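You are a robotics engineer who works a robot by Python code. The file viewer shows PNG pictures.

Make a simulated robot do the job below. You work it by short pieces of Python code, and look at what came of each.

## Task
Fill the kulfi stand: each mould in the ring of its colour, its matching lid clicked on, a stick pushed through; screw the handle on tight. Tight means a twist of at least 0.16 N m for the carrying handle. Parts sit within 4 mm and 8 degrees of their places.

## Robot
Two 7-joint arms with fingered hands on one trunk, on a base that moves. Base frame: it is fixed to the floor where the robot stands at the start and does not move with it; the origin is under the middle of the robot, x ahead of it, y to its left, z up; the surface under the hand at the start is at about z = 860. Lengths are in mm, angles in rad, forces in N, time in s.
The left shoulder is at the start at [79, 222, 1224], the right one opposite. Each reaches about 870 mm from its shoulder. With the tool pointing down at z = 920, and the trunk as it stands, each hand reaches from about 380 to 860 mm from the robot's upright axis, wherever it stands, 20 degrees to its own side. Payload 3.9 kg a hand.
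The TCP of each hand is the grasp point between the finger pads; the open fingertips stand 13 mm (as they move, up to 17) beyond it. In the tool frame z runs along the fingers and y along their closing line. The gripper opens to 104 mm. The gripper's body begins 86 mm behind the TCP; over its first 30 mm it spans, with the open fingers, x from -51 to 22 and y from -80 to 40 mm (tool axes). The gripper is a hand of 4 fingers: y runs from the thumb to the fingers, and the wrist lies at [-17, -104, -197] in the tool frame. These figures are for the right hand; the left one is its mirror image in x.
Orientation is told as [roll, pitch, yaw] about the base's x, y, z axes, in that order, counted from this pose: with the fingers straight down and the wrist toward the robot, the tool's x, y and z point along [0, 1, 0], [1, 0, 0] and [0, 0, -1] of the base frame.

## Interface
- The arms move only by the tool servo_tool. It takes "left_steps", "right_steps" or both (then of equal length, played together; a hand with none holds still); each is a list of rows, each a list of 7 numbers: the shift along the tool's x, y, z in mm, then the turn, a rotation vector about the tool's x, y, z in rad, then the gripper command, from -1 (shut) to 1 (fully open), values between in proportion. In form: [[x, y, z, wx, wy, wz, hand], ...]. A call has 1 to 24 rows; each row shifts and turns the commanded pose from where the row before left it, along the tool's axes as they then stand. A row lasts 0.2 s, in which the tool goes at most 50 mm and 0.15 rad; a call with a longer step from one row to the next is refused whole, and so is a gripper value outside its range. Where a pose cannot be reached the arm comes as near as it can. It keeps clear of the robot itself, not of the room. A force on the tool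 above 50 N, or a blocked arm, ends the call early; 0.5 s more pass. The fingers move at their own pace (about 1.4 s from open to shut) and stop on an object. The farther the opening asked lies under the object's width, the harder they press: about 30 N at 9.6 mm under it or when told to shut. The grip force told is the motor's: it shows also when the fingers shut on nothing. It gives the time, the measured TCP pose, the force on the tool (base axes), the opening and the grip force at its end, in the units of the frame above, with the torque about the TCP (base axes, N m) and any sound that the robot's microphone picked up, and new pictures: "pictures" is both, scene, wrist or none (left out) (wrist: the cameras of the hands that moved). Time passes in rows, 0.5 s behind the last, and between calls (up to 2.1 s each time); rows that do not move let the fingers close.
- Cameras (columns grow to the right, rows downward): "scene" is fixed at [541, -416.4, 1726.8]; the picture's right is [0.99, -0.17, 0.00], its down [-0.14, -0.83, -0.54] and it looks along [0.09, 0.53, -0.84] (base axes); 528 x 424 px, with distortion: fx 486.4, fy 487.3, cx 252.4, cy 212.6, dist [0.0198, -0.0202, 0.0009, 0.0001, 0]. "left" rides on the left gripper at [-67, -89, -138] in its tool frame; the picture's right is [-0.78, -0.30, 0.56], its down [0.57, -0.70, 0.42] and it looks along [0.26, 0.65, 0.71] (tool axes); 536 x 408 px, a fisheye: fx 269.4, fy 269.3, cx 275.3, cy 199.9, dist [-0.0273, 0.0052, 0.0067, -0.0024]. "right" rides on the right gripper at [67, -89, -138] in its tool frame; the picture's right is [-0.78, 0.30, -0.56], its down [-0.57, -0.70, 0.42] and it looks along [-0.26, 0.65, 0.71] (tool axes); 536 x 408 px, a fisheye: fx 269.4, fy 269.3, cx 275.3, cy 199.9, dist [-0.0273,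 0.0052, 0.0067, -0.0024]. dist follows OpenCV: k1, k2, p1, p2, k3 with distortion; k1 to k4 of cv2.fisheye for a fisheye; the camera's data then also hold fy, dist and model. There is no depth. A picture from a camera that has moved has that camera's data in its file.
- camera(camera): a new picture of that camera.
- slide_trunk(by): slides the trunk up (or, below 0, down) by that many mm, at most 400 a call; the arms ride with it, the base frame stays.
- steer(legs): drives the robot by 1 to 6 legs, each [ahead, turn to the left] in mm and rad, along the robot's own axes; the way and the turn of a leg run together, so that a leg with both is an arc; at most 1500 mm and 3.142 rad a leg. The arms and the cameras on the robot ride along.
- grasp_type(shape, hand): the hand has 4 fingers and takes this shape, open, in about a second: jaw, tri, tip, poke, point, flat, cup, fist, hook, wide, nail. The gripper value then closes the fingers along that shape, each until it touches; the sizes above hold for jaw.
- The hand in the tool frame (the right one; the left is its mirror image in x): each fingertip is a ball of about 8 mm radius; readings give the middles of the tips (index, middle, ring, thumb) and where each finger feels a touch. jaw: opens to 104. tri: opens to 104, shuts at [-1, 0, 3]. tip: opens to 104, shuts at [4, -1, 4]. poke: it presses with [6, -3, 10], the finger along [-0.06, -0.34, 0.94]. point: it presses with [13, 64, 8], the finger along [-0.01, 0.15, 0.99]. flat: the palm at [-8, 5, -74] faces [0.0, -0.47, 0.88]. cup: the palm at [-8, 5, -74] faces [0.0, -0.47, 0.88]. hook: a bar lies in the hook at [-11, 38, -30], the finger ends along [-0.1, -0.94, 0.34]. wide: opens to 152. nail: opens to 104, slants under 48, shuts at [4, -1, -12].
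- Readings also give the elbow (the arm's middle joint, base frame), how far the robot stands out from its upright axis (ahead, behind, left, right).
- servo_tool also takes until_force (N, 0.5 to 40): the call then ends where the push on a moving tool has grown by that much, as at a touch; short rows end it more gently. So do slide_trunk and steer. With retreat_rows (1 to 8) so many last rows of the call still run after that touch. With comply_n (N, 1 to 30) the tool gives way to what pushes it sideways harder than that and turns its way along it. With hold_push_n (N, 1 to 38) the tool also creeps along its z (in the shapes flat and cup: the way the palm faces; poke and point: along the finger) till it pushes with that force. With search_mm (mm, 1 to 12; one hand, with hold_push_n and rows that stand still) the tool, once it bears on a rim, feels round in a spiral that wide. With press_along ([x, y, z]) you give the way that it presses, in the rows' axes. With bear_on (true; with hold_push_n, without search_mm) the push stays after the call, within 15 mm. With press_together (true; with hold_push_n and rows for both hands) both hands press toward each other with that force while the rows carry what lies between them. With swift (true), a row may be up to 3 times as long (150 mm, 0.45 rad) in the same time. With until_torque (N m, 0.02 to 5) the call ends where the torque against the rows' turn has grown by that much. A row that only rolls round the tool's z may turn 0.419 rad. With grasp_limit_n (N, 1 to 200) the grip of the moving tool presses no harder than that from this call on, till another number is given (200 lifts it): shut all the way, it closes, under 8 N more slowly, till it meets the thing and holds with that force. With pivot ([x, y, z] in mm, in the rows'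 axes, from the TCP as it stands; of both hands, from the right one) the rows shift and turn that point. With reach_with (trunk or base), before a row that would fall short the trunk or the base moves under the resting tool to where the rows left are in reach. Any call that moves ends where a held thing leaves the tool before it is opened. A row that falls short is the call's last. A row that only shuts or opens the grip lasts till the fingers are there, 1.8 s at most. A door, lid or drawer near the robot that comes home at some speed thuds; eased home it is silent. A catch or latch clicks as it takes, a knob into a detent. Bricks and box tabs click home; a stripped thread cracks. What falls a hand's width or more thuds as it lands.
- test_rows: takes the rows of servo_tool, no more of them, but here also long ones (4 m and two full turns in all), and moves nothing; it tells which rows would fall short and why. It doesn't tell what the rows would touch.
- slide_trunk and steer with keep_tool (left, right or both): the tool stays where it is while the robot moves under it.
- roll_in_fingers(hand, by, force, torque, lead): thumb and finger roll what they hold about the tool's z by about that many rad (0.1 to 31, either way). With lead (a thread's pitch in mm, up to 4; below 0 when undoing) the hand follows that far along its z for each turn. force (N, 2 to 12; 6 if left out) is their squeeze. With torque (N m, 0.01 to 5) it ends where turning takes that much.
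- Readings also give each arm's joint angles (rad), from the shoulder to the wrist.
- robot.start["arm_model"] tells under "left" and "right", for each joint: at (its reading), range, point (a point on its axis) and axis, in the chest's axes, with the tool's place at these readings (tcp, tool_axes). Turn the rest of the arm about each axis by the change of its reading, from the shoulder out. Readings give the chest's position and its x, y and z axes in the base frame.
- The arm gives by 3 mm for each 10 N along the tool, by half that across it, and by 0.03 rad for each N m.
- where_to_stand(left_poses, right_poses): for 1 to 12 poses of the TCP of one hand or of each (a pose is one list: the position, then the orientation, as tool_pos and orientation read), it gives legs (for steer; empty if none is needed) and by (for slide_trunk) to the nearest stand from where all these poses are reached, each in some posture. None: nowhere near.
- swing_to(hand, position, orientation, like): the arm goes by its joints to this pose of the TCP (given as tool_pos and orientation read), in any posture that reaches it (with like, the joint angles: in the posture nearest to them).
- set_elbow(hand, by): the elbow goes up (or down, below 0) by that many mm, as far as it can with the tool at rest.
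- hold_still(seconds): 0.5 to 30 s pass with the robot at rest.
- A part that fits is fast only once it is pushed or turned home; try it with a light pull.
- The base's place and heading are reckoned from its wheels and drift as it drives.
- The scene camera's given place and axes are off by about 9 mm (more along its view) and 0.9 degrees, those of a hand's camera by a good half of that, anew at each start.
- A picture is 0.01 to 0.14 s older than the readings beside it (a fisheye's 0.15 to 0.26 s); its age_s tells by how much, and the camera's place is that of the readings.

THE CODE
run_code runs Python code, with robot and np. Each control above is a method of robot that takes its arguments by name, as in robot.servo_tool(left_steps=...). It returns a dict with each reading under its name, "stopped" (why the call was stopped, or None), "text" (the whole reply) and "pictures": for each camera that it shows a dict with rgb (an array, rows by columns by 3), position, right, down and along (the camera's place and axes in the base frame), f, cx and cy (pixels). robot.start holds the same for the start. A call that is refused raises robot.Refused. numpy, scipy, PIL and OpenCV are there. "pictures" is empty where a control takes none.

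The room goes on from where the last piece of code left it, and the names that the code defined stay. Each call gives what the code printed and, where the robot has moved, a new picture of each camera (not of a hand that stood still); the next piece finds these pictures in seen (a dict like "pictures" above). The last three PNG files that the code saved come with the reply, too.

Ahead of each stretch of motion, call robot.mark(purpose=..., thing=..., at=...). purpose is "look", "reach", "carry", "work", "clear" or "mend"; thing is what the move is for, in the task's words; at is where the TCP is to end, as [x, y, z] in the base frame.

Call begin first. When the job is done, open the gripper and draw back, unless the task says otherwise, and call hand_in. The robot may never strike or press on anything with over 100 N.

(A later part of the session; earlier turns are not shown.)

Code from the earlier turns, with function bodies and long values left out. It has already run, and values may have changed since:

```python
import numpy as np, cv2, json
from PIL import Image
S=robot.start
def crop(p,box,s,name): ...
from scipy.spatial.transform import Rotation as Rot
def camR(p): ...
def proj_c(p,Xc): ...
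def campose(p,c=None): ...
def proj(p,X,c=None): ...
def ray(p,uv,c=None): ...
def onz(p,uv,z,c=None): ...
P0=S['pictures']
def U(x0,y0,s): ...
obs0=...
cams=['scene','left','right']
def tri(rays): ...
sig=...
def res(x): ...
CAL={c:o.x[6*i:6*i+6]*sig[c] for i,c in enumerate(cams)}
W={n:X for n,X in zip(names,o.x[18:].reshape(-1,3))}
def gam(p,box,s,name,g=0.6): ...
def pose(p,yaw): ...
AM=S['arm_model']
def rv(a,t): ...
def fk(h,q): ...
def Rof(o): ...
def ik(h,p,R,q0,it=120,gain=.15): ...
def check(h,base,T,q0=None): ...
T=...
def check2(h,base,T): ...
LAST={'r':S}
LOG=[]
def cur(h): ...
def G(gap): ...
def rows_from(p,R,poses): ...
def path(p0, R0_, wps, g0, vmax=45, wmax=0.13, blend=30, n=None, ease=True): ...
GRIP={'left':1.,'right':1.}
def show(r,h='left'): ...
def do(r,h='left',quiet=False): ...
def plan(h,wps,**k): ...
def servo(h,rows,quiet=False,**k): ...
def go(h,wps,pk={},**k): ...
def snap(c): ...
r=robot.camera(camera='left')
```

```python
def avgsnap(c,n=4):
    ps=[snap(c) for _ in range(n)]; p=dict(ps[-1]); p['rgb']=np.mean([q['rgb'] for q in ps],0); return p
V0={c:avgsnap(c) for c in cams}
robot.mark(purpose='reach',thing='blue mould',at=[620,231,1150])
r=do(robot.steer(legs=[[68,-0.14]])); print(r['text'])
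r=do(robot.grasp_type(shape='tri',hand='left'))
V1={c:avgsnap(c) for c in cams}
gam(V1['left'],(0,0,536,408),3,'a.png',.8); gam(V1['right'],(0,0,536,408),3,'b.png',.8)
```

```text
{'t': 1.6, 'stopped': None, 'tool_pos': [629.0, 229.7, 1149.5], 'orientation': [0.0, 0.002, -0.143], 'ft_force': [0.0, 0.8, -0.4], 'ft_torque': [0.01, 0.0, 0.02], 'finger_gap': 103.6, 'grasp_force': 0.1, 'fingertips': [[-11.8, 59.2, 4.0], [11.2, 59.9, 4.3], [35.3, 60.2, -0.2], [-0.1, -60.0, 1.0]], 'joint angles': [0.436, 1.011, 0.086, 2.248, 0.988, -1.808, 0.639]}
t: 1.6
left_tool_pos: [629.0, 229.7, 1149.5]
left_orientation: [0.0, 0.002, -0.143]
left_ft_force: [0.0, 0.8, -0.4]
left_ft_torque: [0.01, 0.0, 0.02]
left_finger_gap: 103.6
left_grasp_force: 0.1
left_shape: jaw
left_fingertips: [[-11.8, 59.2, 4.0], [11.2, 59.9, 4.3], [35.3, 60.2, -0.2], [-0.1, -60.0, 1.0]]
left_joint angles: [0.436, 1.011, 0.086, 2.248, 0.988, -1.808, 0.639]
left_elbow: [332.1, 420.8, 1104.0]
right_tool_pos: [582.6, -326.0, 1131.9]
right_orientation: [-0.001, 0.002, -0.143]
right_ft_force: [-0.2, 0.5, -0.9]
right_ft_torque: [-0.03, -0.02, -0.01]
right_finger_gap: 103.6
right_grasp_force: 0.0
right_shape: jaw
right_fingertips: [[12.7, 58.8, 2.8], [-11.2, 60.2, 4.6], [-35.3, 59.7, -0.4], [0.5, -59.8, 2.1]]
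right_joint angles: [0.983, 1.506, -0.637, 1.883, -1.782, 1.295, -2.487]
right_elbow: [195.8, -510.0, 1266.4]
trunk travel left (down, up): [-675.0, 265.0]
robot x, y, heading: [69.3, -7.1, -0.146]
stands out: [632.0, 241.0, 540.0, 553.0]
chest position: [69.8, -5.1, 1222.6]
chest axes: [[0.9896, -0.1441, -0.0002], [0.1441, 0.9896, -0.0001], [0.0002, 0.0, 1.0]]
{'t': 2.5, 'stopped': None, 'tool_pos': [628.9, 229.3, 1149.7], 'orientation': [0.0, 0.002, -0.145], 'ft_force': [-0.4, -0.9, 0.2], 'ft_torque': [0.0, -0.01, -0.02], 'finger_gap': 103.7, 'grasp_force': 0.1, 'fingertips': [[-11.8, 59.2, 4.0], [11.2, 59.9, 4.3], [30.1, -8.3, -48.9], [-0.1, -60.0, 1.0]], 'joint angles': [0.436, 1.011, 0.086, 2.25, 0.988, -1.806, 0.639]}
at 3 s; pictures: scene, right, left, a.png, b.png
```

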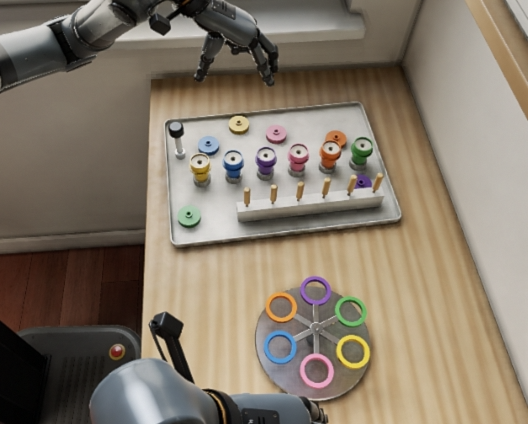

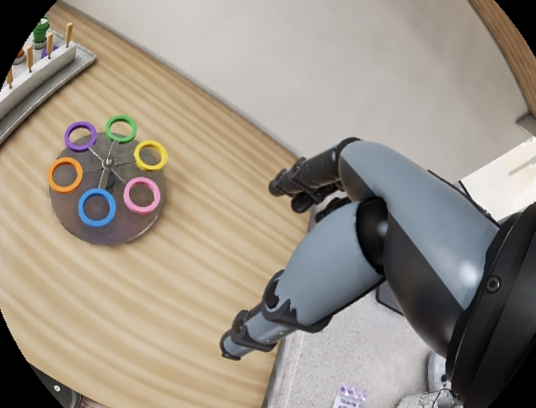

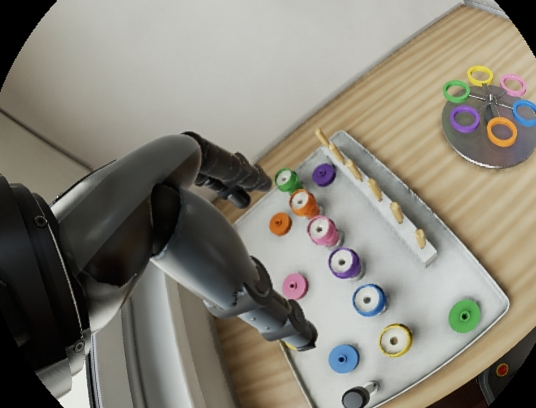

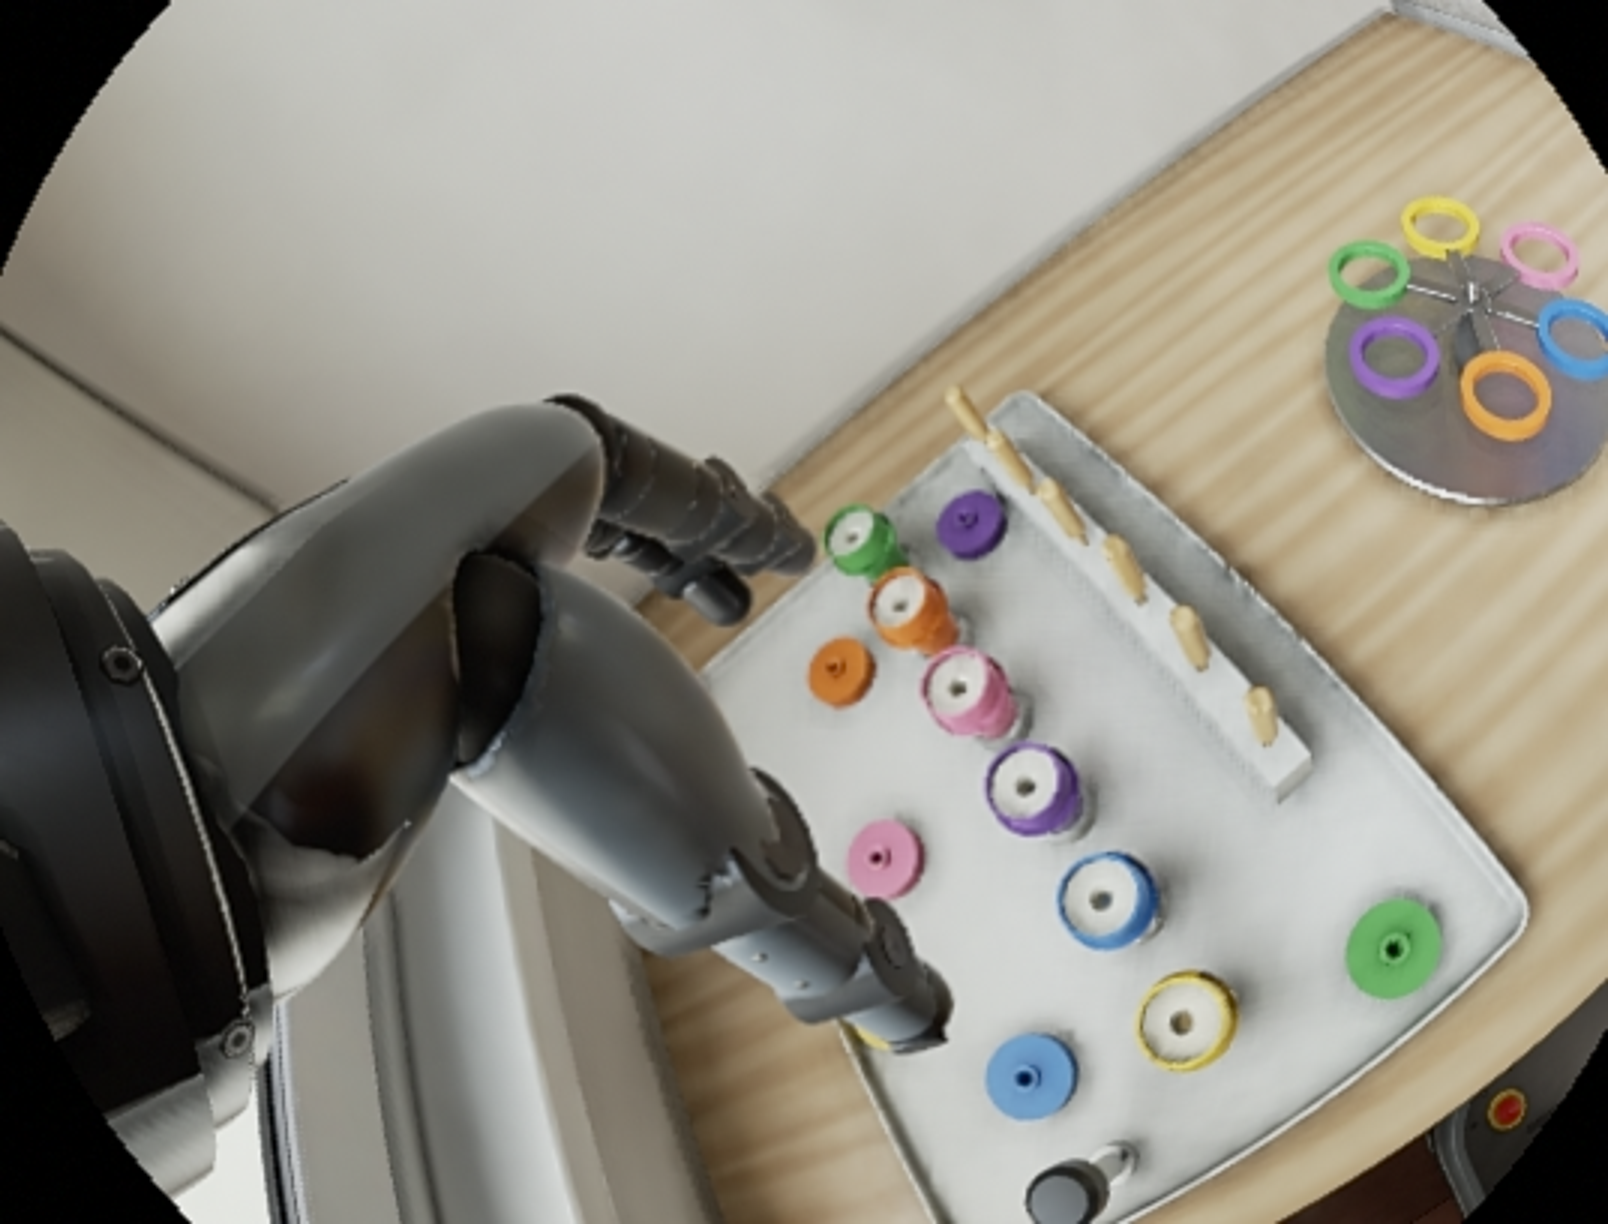

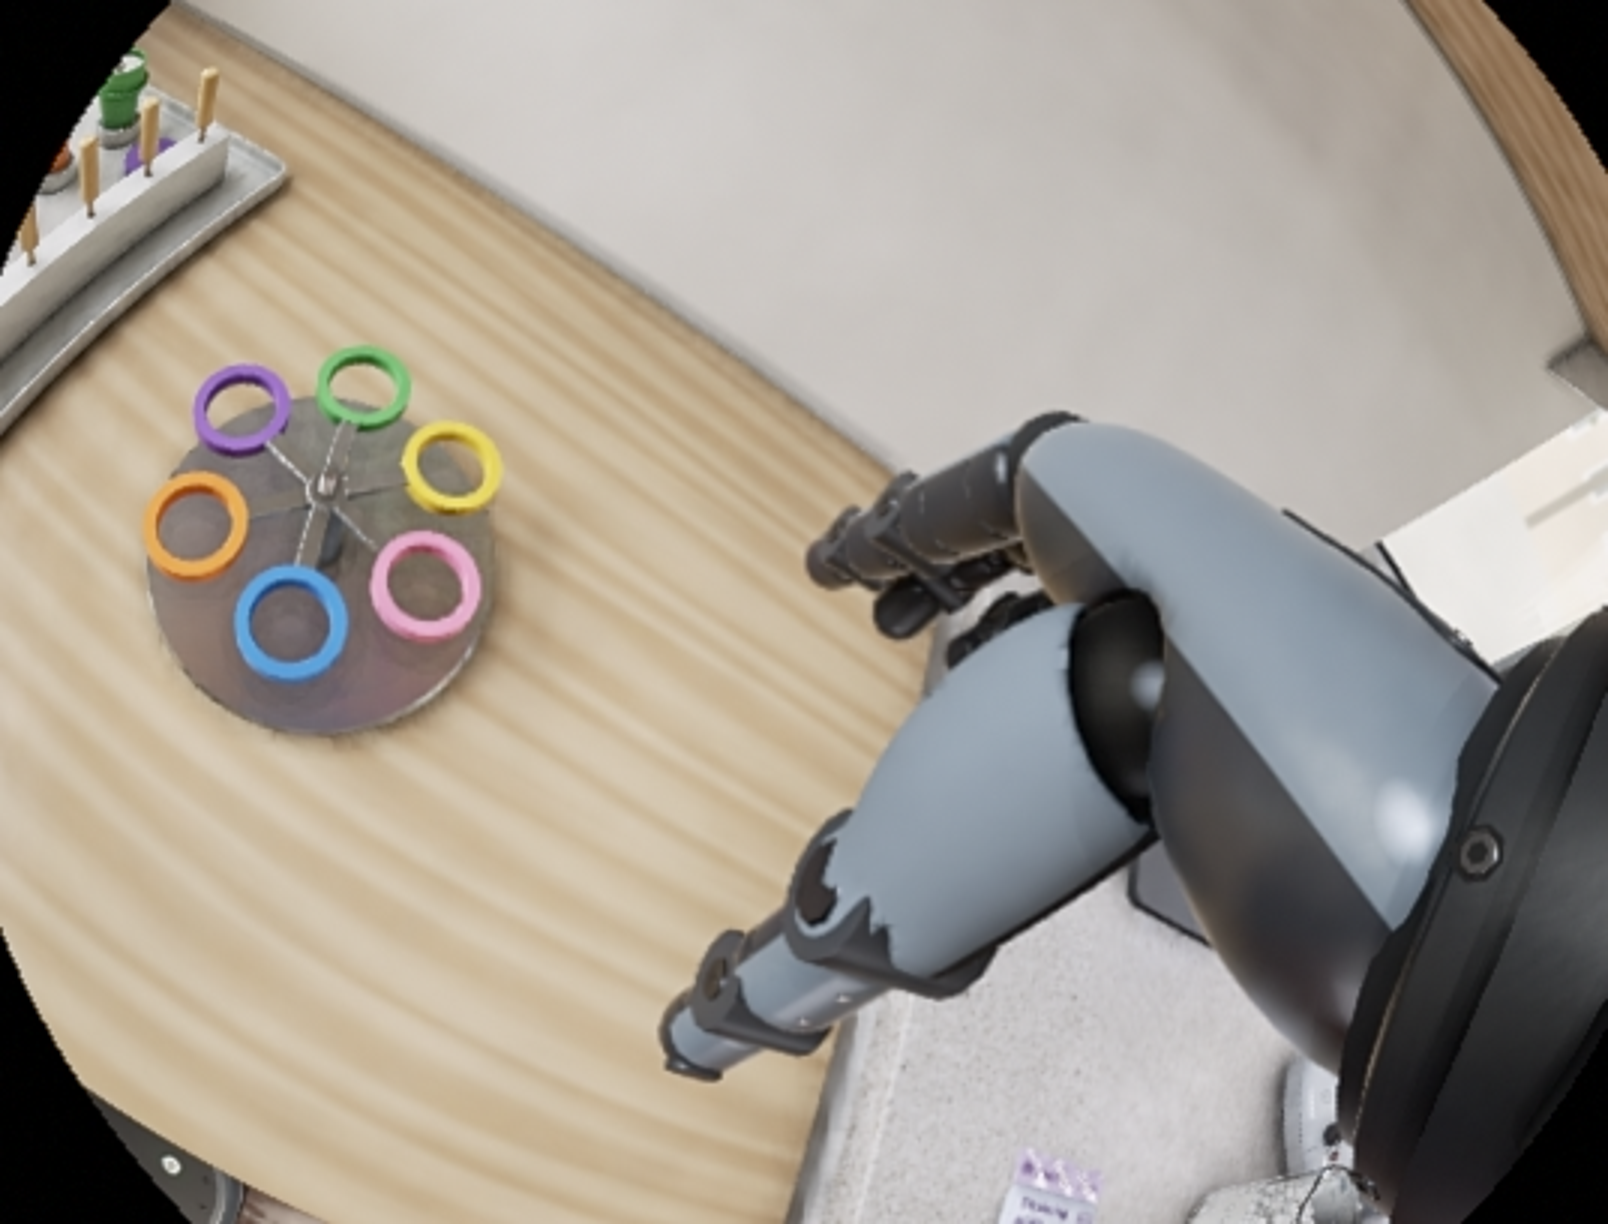

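```python
from scipy.ndimage import map_coordinates, gaussian_filter1d, gaussian_filter
from scipy.optimize import least_squares
COLS=['yellow','blue','purple','pink','orange','green']
RGB={'yellow':(235,205,60),'blue':(60,140,215),'purple':(125,65,175),'pink':(235,130,180),'orange':(235,130,45),'green':(70,165,80)}
def feat(img,col):
    u=np.array(RGB[col],float); u-=u.mean(); u/=np.linalg.norm(u)
    img=np.asarray(img,float); m=img.mean(-1); return ((img-m[...,None])@u)/(m+60)
TH=np.linspace(0,2*np.pi,96,endpoint=False)
def circ(c,r,z): return np.c_[c[0]+r*np.cos(TH),c[1]+r*np.sin(TH),np.full(len(TH),z)]
def pj(p,Rt,X): return proj_c(p,(np.atleast_2d(X)-Rt[1])@Rt[0])
def rayc(p,uv):
    K=np.array([[p['f'],0,p['cx']],[0,p['fy'],p['cy']],[0,0,1]]); uv=np.array(uv,float).reshape(-1,1,2)
    n=(cv2.fisheye.undistortPoints(uv,K,np.array(p['dist'],float)) if p['model']=='fisheye' else cv2.undistortPoints(uv,K,np.array(p['dist'],float))).reshape(-1,2)
    return np.c_[n,np.ones(len(n))]
def hit(Rt,dc,z):
    d=dc@Rt[0].T; return Rt[1]+d*((z-Rt[1][2])/d[:,2:3])
def sil(p,Rt,c,prof,hole=False,step=1.):
    E=[pj(p,Rt,circ(c,r,z)).astype(np.float32) for r,z in prof]
    if hole and len(E)>1:
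        a,H=cv2.intersectConvexConvex(cv2.convexHull(E[0]),cv2.convexHull(E[1]))
        if H is None or a<4: return np.zeros((0,2)),np.zeros((0,2))
        H=cv2.convexHull(H)
    else: H=cv2.convexHull(np.vstack(E))
    H=H.reshape(-1,2).astype(float); H=np.vstack([H,H[:1]]); s=np.r_[0,np.cumsum(np.linalg.norm(np.diff(H,axis=0),axis=1))]
    n=int(np.clip(s[-1]/step,12,70)); u=np.linspace(0,s[-1],n,endpoint=False); Q=np.c_[np.interp(u,s,H[:,0]),np.interp(u,s,H[:,1])]
    Tn=np.roll(Q,-1,0)-np.roll(Q,1,0); N=np.c_[Tn[:,1],-Tn[:,0]]; N/=np.linalg.norm(N,axis=1,keepdims=True)
    if np.mean(np.sum(N*(Q-Q.mean(0)),1))<0: N=-N
    return Q,N
def edges(F,Q,N,sign,rng=2.5,thr=.04):
    # sign=+1: feature falls outward
    if len(Q)==0: return Q,N
    ts=np.arange(-rng-.5,rng+.51,.25); X=Q[:,None,:]+N[:,None,:]*ts[None,:,None]
    pr=map_coordinates(F,[X[...,1],X[...,0]],order=3,mode='nearest'); g=-sign*gaussian_filter1d(pr,2,axis=1,order=1,mode='nearest')*4
    k=g[:,2:-2].argmax(1)+2; i=np.arange(len(Q)); a,b,c=g[i,k-1],g[i,k],g[i,k+1]
    ok=(b>thr)&(b>=a)&(b>=c)&(Q[:,0]>3)&(Q[:,1]>3)&(Q[:,0]<F.shape[1]-4)&(Q[:,1]<F.shape[0]-4)
    t=ts[k]+.25*.5*(a-c)/(a-2*b+c-1e-12)
    return (Q+N*t[:,None])[ok],N[ok]
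def fdist(Rt,dc,c,prof,hole):
    d=dc@Rt[0].T; zs=np.array([z for r,z in prof]); rs=np.array([r for r,z in prof])
    if len(prof)>1 and not hole:
        k=np.linspace(0,len(prof)-1,6*(len(prof)-1)+1); zs=np.interp(k,np.arange(len(prof)),zs); rs=np.interp(k,np.arange(len(prof)),rs)
    s=(zs[None,:]-Rt[1][2])/d[:,2:3]
    f=np.hypot(Rt[1][0]+d[:,0:1]*s-c[0],Rt[1][1]+d[:,1:2]*s-c[1])-rs
    return f.max(1) if hole else f.min(1)
def blob(p,uv,rad,dark=True):
    g=np.asarray(p['rgb'],float).mean(-1); uv=np.array(uv,float)
    if not(6<uv[0]<g.shape[1]-7 and 6<uv[1]<g.shape[0]-7): return None
    a=np.arange(-rad,rad+.01,.25); dx,dy=np.meshgrid(a,a); m=np.hypot(dx,dy)<=rad
    for _ in range(5):
        v=map_coordinates(g,[uv[1]+dy,uv[0]+dx],order=1); hi=np.percentile(v[m],85); lo=v[m].min()
        w=np.clip((hi-.3*(hi-lo)-v)/(.3*(hi-lo)+1e-6),0,1)*m
        if w.sum()==0: return None
        uv=uv+[(w*dx).sum()/w.sum(),(w*dy).sum()/w.sum()]
    return uv
# parameters: name -> [value, prior mean, prior sigma]
PAR={}
def par(n,v,s): v=np.atleast_1d(np.array(v,float)); PAR[n]=[v.copy(),v.copy(),np.ones(len(v))*s]
for c in cams:
    par('cal_'+c,np.zeros(6),sig[c]); PAR['cal_'+c][0]=CAL[c].copy()
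par('drift',[0,0,0],[3,3,.006])
par('stand',[703.3,-150.2,921.5,np.arctan2(-81.6+150.2,719.7-703.3),70.2],[30,30,20,.3,10])
par('ring',[27,19.5,7],5); par('lidshape',[22,874,12],[5,20,6]); par('ice',[927],20); par('stick',[962,902.6],20)
for c in COLS: par('m_'+c,W['m_'+c][:2],30); par('l_'+c,W['l_'+c][:2],30)
for i in range(6): par('s%d'%i,W['b%d'%i][:2],30)
par('h',W['h'],30)
RO={'purple':0,'orange':1,'blue':2,'pink':3,'yellow':4,'green':5}
def val(): return {k:v[0] for k,v in PAR.items()}
def ringc(col,v=None):
    s=(v or val())['stand']; a=s[3]+RO[col]*np.pi/3; return np.array([s[0]+s[4]*np.cos(a),s[1]+s[4]*np.sin(a),s[2]])
def shape(name,v):
    k,col=name.split('_')
    if k in('ro','ri'):
        c=ringc(col,v); g=v['ring']; r=g[0] if k=='ro' else g[1]; return c,[(r,c[2]),(r,c[2]-g[2])],k=='ri'
    if k=='l':
        g=v['lidshape']; return v[name],[(g[0],g[1]),(g[0],g[1]-g[2])],False
def point(name,v):
    if name[:2]=='m_': return np.r_[v[name],v['ice']]
    if name=='h': return v['h']
    if name[0]=='s': return np.r_[v[name],v['stick'][0]]
    if name[0]=='b': return np.r_[v['s'+name[1]],v['stick'][1]]
VIEWS=[]
def addview(p,cam,pre=False):
    i=len(VIEWS); VIEWS.append(dict(p=p,cam=cam,pre=pre,R=camR(p),t=np.array(p['position'],float),E={},Pt={},i=i))
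    if cam!='scene': par('v%d'%i,np.zeros(6),[.5,.5,.5,.0012,.0012,.0012])
    return VIEWS[-1]
def vpose(V,v=None):
    v=v or val(); c=v['cal_'+V['cam']]
    if V['cam']!='scene': c=c+v['v%d'%V['i']]
    t=V['t']+V['R']@c[:3]; R=V['R']@Rot.from_rotvec(c[3:]).as_matrix()
    if V['pre']:
        d=v['drift']; D=Rot.from_rotvec([0,0,d[2]]).as_matrix(); t=D@t+[d[0],d[1],0]; R=D@R
    return R,t
def measure(V,names,rng=2.5):
    v=val(); Rt=vpose(V,v); p=V['p']
    for n in names:
        if n[:2]=='m_':
            X=point(n,v); uv=blob(p,pj(p,Rt,X)[0],max(3,8*p['f']/np.linalg.norm(X-Rt[1])))
            if uv is not None: V['Pt'][n]=(uv,.3)
            continue
        c,prof,hole=shape(n,v); Q,N=sil(p,Rt,c,prof,hole); Q,N=edges(feat(p['rgb'],n.split('_')[1]),Q,N,-1 if hole else 1,rng)
        if len(Q)<8: V['E'].pop(n,None); continue
        dc=rayc(p,Q); w=np.abs(fdist(Rt,rayc(p,Q+.5*N),c,prof,hole)-fdist(Rt,rayc(p,Q-.5*N),c,prof,hole))
        V['E'][n]=(Q,dc,1/np.maximum(w,.2)/.25/np.sqrt(max(1,len(Q)/10)))
def vres(V,v):
    Rt=vpose(V,v); r=[np.zeros(0)]
    for n,(Q,dc,w) in V['E'].items():
        c,prof,hole=shape(n,v); r.append(fdist(Rt,dc,c,prof,hole)*w)
    if V['Pt']:
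        ns=list(V['Pt']); uv=pj(V['p'],Rt,np.array([point(n,v) for n in ns]))
        r.append(((uv-np.array([V['Pt'][n][0] for n in ns]))/np.array([V['Pt'][n][1] for n in ns])[:,None]).ravel())
    return np.concatenate(r)
EXTRA=[]
def solve(it=4,free=None,views=None):
    keys=[k for k in PAR if free is None or k in free]; views=views or VIEWS
    for _ in range(it):
        v=val(); base=[vres(V,v) for V in views]; ex=np.concatenate([np.zeros(0)]+[f(v) for f in EXTRA]); off=np.r_[0,np.cumsum([len(b) for b in base])]
        r=np.concatenate(base+[ex]); cols=[]; pr=[]
        for k in keys:
            for j in range(len(PAR[k][0])):
                h=PAR[k][2][j]*1e-3; v2=dict(v); a=v[k].copy(); a[j]+=h; v2[k]=a; col=np.zeros(len(r))
                for m,V in enumerate(views):
                    if k[0]=='v' and k[1:].isdigit() and k!='v%d'%V['i']: continue
                    if k[:4]=='cal_' and k!='cal_'+V['cam']: continue
                    if k[:2] in('m_','l_') and k not in V['E'] and k not in V['Pt']: continue
                    col[off[m]:off[m+1]]=(vres(V,v2)-base[m])*1e3
                if len(ex): col[off[-1]:]=(np.concatenate([f(v2) for f in EXTRA])-ex)*1e3
                cols.append(col); pr.append((PAR[k][0][j]-PAR[k][1][j])/PAR[k][2][j])
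        J=np.array(cols).T; pr=np.array(pr); dx=np.zeros(len(pr))
        for _ in range(5):
            w=1/(1+((r+J@dx)/1.2)**2); w[off[-1]:]=1; H=J.T@(J*w[:,None])+np.eye(len(pr)); dx=-np.linalg.solve(H,J.T@(w*r)+pr)
        i=0; sd=np.sqrt(np.diag(np.linalg.inv(H))); global SD; SD={}
        for k in keys:
            n=len(PAR[k][0]); PAR[k][0]=PAR[k][0]+dx[i:i+n]*PAR[k][2]; SD[k]=sd[i:i+n]*PAR[k][2]; i+=n
    return np.median(np.abs(r))
def report(keys=None):
    for k in keys or [k for k in PAR if not(k[0]=='v' and k[1:].isdigit())]:
        f=lambda a:[round(float(x),4 if abs(x)<.03 else 2) for x in a]
        print(k,f(PAR[k][0]),'+-',f(SD.get(k,[])))
def overlay(V,box,s,name,names=None,extra=[]):
    v=val(); Rt=vpose(V,v); im=np.clip(np.asarray(V['p']['rgb']),0,255).astype(np.uint8)[box[1]:box[3],box[0]:box[2]]
    im=cv2.resize(im,None,fx=s,fy=s,interpolation=cv2.INTER_CUBIC); T=lambda q:((np.asarray(q)+.5-box[:2])*s-.5).round().astype(np.int32)
    for n,(Q,dc,w) in V['E'].items():
        c,prof,hole=shape(n,v); Qs,_=sil(V['p'],Rt,c,prof,hole)
        if len(Qs): cv2.polylines(im,[T(Qs)],True,(255,255,255),1)
        for q in T(Q): cv2.circle(im,tuple(map(int,q)),1,(0,0,0),-1)
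    for n,(uv,_) in V['Pt'].items():
        cv2.circle(im,tuple(map(int,T(uv))),2,(255,0,0),-1); cv2.circle(im,tuple(map(int,T(pj(V['p'],Rt,point(n,v))[0]))),4,(0,255,255),1)
    for X in extra:
        X=np.atleast_2d(X); q=T(pj(V['p'],Rt,X))
        if len(X)==1: cv2.drawMarker(im,tuple(map(int,q[0])),(255,0,0),cv2.MARKER_CROSS,10,1)
        else: cv2.polylines(im,[q],len(X)>2,(255,0,0),1)
    Image.fromarray(im).save(name)
RN=[k+'_'+c for c in COLS for k in('ro','ri')]; LN=['l_'+c for c in COLS]; MN=['m_'+c for c in COLS]
A=addview(V1['scene'],'scene',True); B=addview(V0['left'],'left',True); C=addview(V0['right'],'right',True); D=addview(V1['left'],'left'); E=addview(V1['right'],'right')
for V in (A,B,C):
    for n,ob in obs0.items():
        if V['cam'] in ob and (n[:2]=='m_' or n=='h' or (len(n)==2 and n[0] in 'sb')): V['Pt'][n]=(np.array(ob[V['cam']]),.3 if n[0]=='m' else .5)
f3=U(0,0,3)
for n,uv in zip(MN,[(1182,1021),(1101,901),(1026,787),(957,688),(899,605),(852,537)]): D['Pt'][n]=(np.array(f3(*uv)),.4)
for n,uv in {'b0':(31,264),'b1':(92,215),'b2':(149,175),'b3':(203,140)}.items(): E['Pt']['b%d'%(int(n[1])+2)]=(np.array(f3(*uv)),.6)
solve(2,free=['v3','v4','drift'])
for k in range(3):
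    rng=3.5 if k==0 else 2
    measure(A,RN+LN[:2]+['l_pink','l_green']+MN,rng); measure(B,RN+LN+MN,rng); measure(C,RN,rng); measure(D,RN+LN[1:]+MN,rng); measure(E,RN,rng)
    print(solve(2))
report()
overlay(D,(250,50,536,408),4,'a.png'); overlay(E,(30,100,190,260),7,'b.png'); overlay(A,(150,100,410,410),4,'c.png')
```

```text
0.4856453030537449
0.4647914520300398
0.46507419209883105
cal_scene [-7.67, -11.15, 37.33, 0.0016, 0.0104, -0.0058] +- [2.38, 2.13, 4.1, 0.0015, 0.0022, 0.0028]
cal_left [11.76, -5.17, -2.8, 0.0059, 0.0008, -0.0018] +- [2.13, 2.2, 2.01, 0.002, 0.0018, 0.0023]
cal_right [-2.95, -9.21, -0.24, -0.0008, 0.009, -0.006] +- [2.05, 1.95, 1.93, 0.0022, 0.0019, 0.0024]
drift [4.03, -3.44, -0.0018] +- [0.75, 1.0, 0.0012]
stand [695.8, -148.37, 946.26, 1.34, 66.0] +- [2.05, 1.94, 2.99, 0.0031, 0.44]
ring [26.15, 17.72, 5.6] +- [0.18, 0.13, 0.15]
lidshape [22.32, 899.72, 8.45] +- [0.16, 3.27, 0.34]
ice [947.61] +- [3.01]
stick [981.84, 926.12] +- [2.84, 3.12]
m_yellow [549.91, 216.19] +- [2.05, 2.65]
l_yellow [648.09, 347.57] +- [2.37, 3.35]
m_blue [615.6, 214.05] +- [2.1, 2.65]
l_blue [574.24, 299.74] +- [2.19, 3.07]
m_purple [681.09, 212.0] +- [2.24, 2.66]
l_purple [867.32, 146.73] +- [2.96, 2.53]
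m_pink [747.32, 210.1] +- [2.45, 2.7]
l_pink [724.32, 307.82] +- [2.51, 3.16]
m_orange [813.02, 208.14] +- [2.73, 2.75]
l_orange [848.99, 271.35] +- [2.98, 3.07]
m_green [878.77, 205.67] +- [3.05, 2.87]
l_green [514.59, 127.35] +- [1.95, 2.27]
s0 [626.53, 112.81] +- [2.01, 2.25]
s1 [676.35, 111.5] +- [2.13, 2.27]
s2 [726.16, 110.11] +- [2.28, 2.29]
s3 [776.39, 109.45] +- [2.48, 2.34]
s4 [826.34, 108.14] +- [2.7, 2.4]
s5 [876.12, 105.21] +- [2.95, 2.44]
h [512.07, 286.8, 979.69] +- [2.28, 3.11, 3.5]
at 3 s; pictures: a.png, b.png, c.png
```

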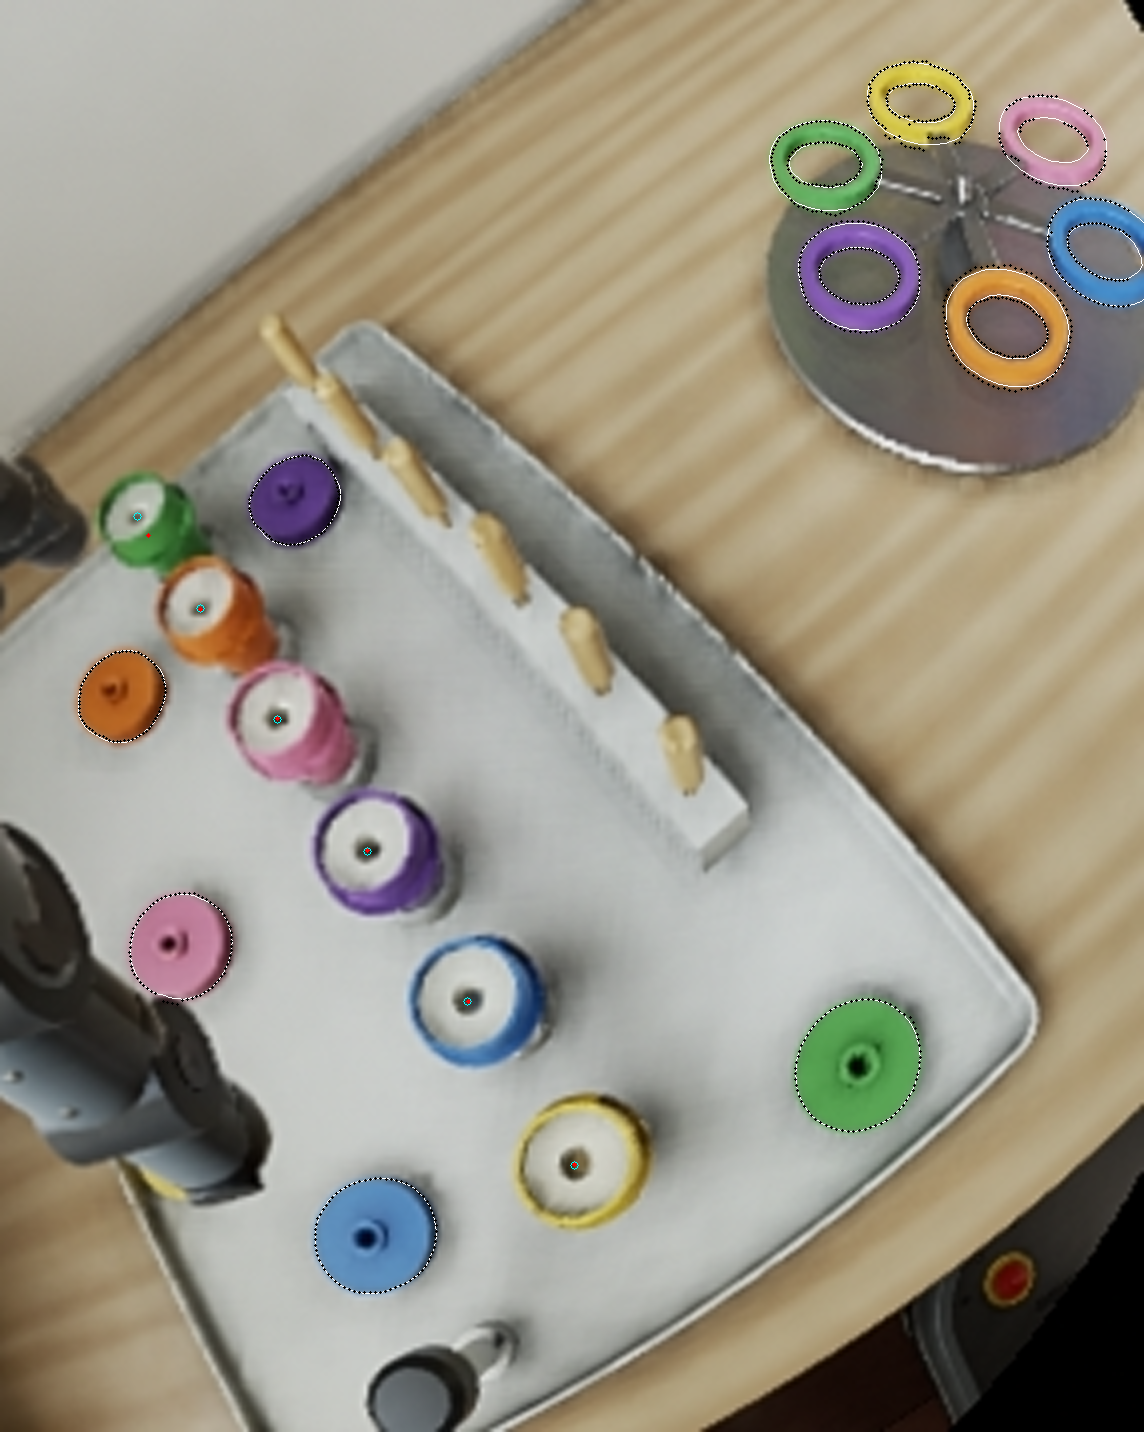

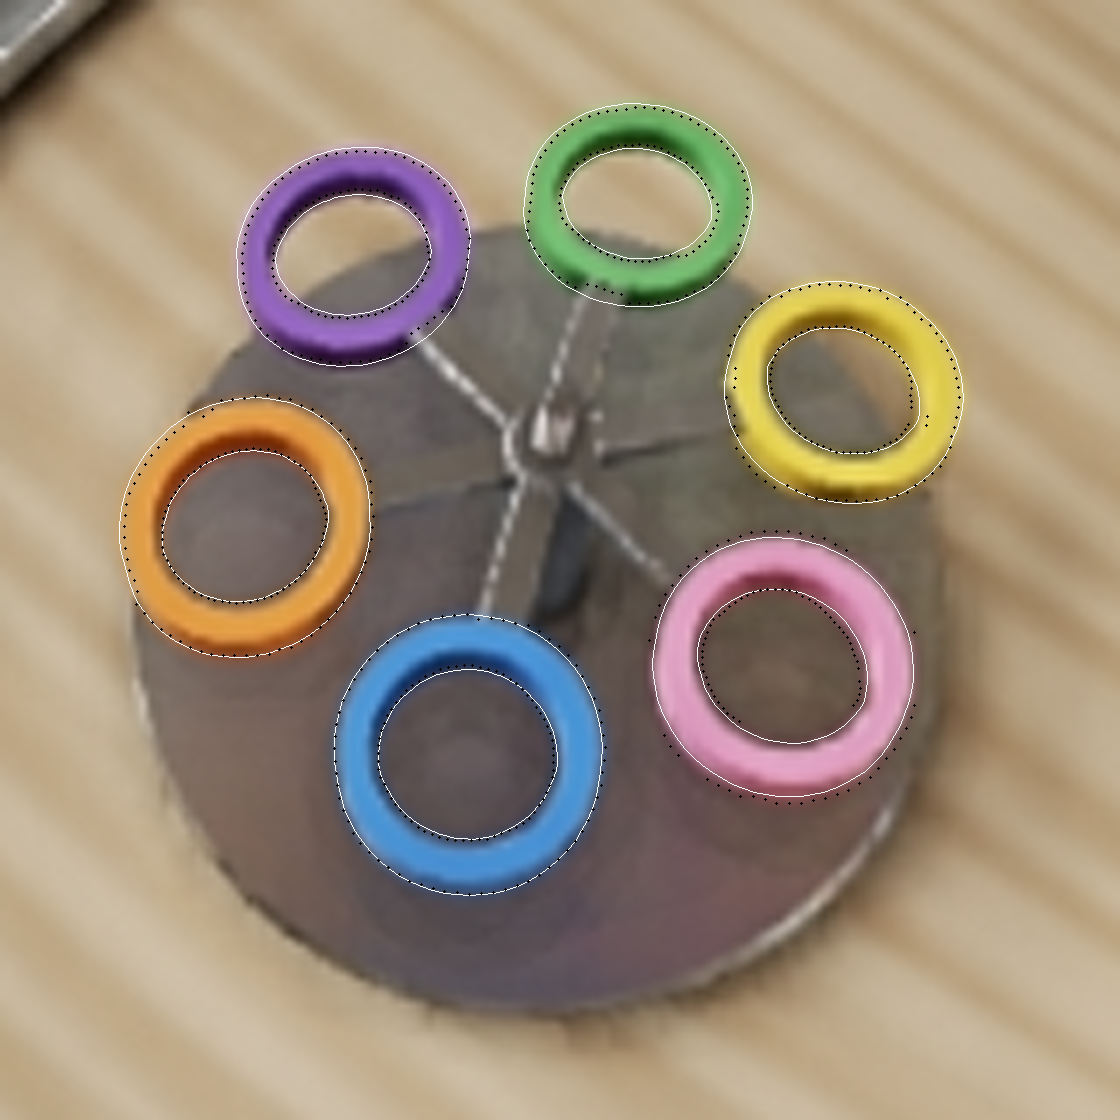

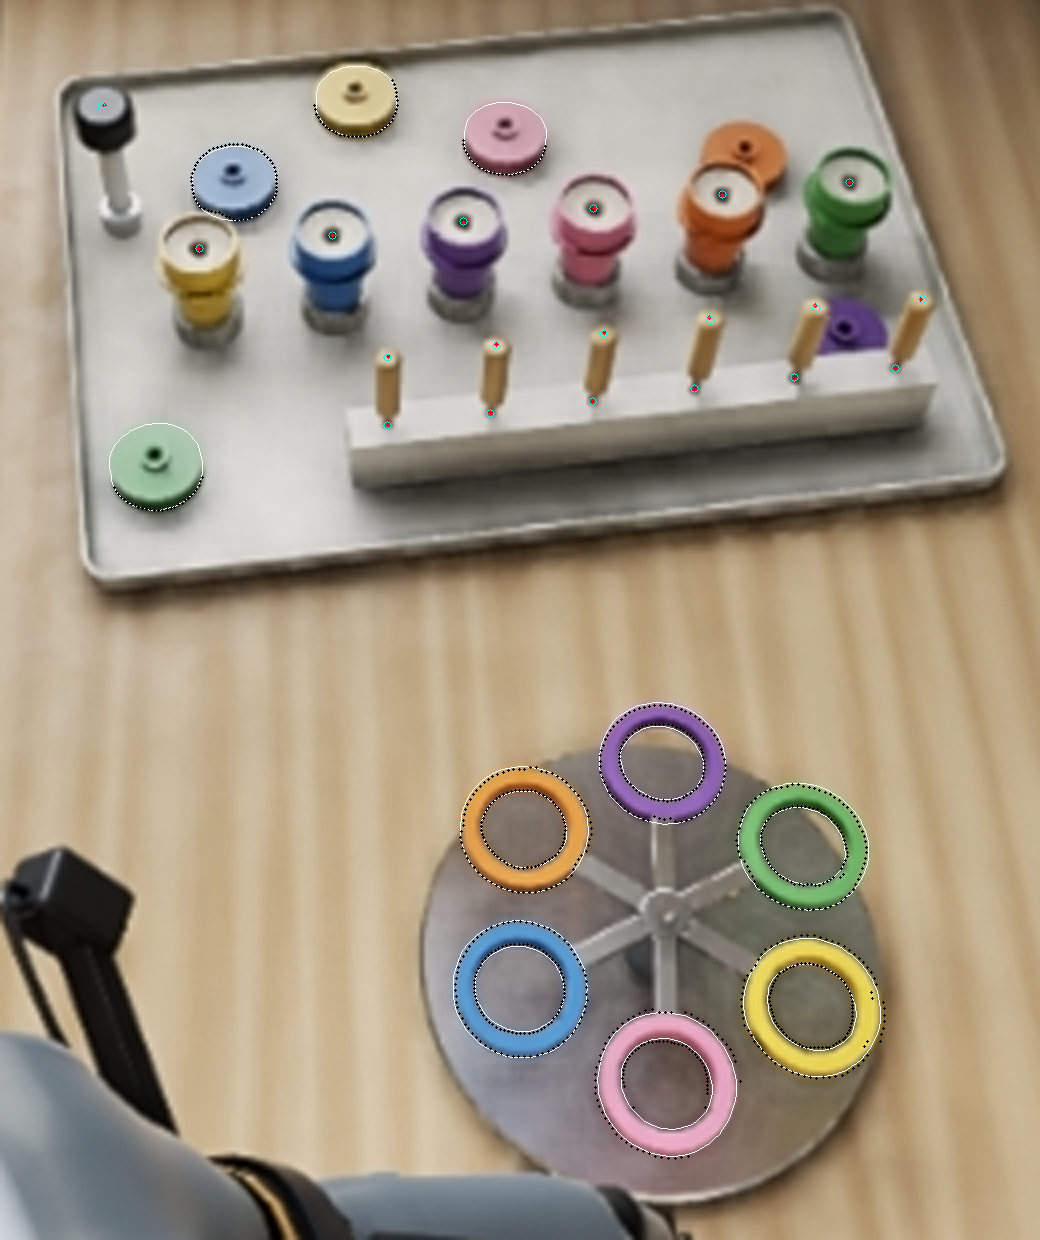

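```python
def measure(V,names,rng=2.5):
    v=val(); Rt=vpose(V,v); p=V['p']
    for n in names:
        if n[:2]=='m_':
            X=point(n,v); u0=pj(p,Rt,X)[0]; uv=blob(p,u0,max(2.2,7*p['f']/np.linalg.norm(X-Rt[1])))
            if uv is not None and np.linalg.norm(uv-u0)<rng+1: V['Pt'][n]=(uv,.25)
            continue
        c,prof,hole=shape(n,v); Q,N=sil(p,Rt,c,prof,hole); Q,N=edges(feat(p['rgb'],n.split('_')[1]),Q,N,-1 if hole else 1,rng,thr=.025)
        if len(Q)<8: V['E'].pop(n,None); continue
        dc=rayc(p,Q); w=np.abs(fdist(Rt,rayc(p,Q+.5*N),c,prof,hole)-fdist(Rt,rayc(p,Q-.5*N),c,prof,hole))
        V['E'][n]=(Q,dc,np.linalg.norm(np.r_[c[:2],prof[0][1]]-Rt[1])/np.maximum(w,.2)/.25/np.sqrt(max(1,len(Q)/8)))
def vres(V,v):
    Rt=vpose(V,v); r=[np.zeros(0)]
    for n,(Q,dc,w) in V['E'].items():
        c,prof,hole=shape(n,v); e=fdist(Rt,dc,c,prof,hole)*w/np.linalg.norm(np.r_[c[:2],prof[0][1]]-Rt[1]); r.append(e-.75*e.mean())
    if V['Pt']:
        ns=list(V['Pt']); uv=pj(V['p'],Rt,np.array([point(n,v) for n in ns]))
        r.append(((uv-np.array([V['Pt'][n][0] for n in ns]))/np.array([V['Pt'][n][1] for n in ns])[:,None]).ravel())
    return np.concatenate(r)
for k in range(3):
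    measure(A,RN+['l_blue']+MN,2); measure(B,RN+LN+MN,2); measure(C,RN,2); measure(D,RN+LN[1:]+MN,2); measure(E,RN,2)
    print(solve(2))
report()
```

```text
0.27096792732675423
0.2657445937978138
0.2659270486513188
cal_scene [-1.4, -5.01, 3.81, 0.0027, 0.0113, -0.0054] +- [2.47, 2.34, 4.25, 0.002, 0.0023, 0.0028]
cal_left [1.42, 4.66, -1.08, 0.0048, 0.0005, -0.0001] +- [2.14, 2.24, 2.02, 0.0021, 0.0018, 0.0023]
cal_right [4.28, -2.7, 2.72, -0.0019, 0.0078, -0.0056] +- [2.1, 1.93, 1.91, 0.0022, 0.002, 0.0024]
drift [0.54, 0.38, -0.0017] +- [0.77, 1.03, 0.0012]
stand [705.02, -152.64, 924.93, 1.34, 70.04] +- [2.1, 1.98, 2.99, 0.0031, 0.45]
ring [27.67, 18.8, 6.39] +- [0.22, 0.18, 0.22]
lidshape [23.48, 877.11, 9.48] +- [0.26, 3.41, 0.52]
ice [926.51] +- [3.04]
stick [963.01, 903.75] +- [2.84, 3.14]
m_yellow [550.38, 234.58] +- [2.1, 2.7]
l_yellow [654.5, 373.91] +- [2.49, 3.47]
m_blue [620.17, 232.24] +- [2.16, 2.7]
l_blue [576.05, 323.03] +- [2.26, 3.17]
m_purple [689.77, 229.99] +- [2.31, 2.72]
l_purple [886.08, 160.85] +- [3.17, 2.6]
m_pink [759.95, 228.0] +- [2.54, 2.75]
l_pink [735.05, 331.69] +- [2.65, 3.27]
m_orange [829.82, 226.14] +- [2.83, 2.81]
l_orange [866.97, 292.78] +- [3.2, 3.16]
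m_green [899.7, 223.96] +- [3.16, 2.89]
l_green [512.63, 140.47] +- [1.99, 2.32]
s0 [631.62, 124.67] +- [2.07, 2.29]
s1 [684.45, 123.24] +- [2.19, 2.31]
s2 [737.31, 121.76] +- [2.36, 2.34]
s3 [790.61, 121.03] +- [2.57, 2.4]
s4 [843.63, 119.59] +- [2.8, 2.46]
s5 [896.46, 116.46] +- [3.06, 2.51]
h [510.37, 309.35, 960.99] +- [2.34, 3.2, 3.58]
at 3 s; pictures: none, as the robot has not moved
```

```python
v=val(); m=v['m_blue']
rows=plan('left',[([m[0],m[1],1010],-.5,G(66)),([m[0],m[1],962],-.5,G(66))])
print(robot.test_rows(left_steps=rows)['text'])
robot.mark(purpose='reach',thing='blue mould',at=[m[0],m[1],925])
r=servo('left',rows)
F1=addview(avgsnap('left'),'left')
def toolpts(X,h='left',r=None):
    r=r or LAST['r']; return np.array(r[h+'_tool_pos'])+np.atleast_2d(X)@Rof(r[h+'_orientation']).T
def ballring(V,X,rad=8):
    t=vpose(V)[1]; d=X-t; d/=np.linalg.norm(d); a=np.cross(d,[0,0,1]); a/=np.linalg.norm(a); b=np.cross(d,a)
    return X+rad*(np.outer(np.cos(TH),a)+np.outer(np.sin(TH),b))
def tips(V,h='left'): return [ballring(V,X) for X in toolpts(LAST['r'][h+'_fingertips'],h)[[0,1,3]]]
measure(F1,MN+LN,4)
overlay(F1,(200,80,536,408),4,'a.png',extra=tips(F1))
```

```text
every row is in reach
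left fingertips at the last pose, as now bent (base frame): [[666.0, 193.0, 960.0], [678.0, 213.0, 959.0], [627.0, 262.0, 1012.0], [567.0, 261.0, 962.0]]
{'t': 4.2, 'stopped': None, 'tool_pos': [619.7, 232.0, 962.4], 'orientation': [-0.002, -0.003, -0.502], 'ft_force': [0.6, 0.9, 0.2], 'ft_torque': [0.02, -0.01, -0.02], 'finger_gap': 68.5, 'grasp_force': 8.6, 'fingertips': [[-10.8, 40.1, 4.1], [11.6, 41.4, 4.0], [30.1, -7.7, -53.7], [-0.5, -42.9, 3.0]], 'joint angles': [-0.014, 0.908, 0.009, 2.213, 0.906, -1.304, 0.161]}
   > left joints allow a turn about the tool's z of: [3.491, -1.396]
at 4 s; pictures: scene, left, a.png
```

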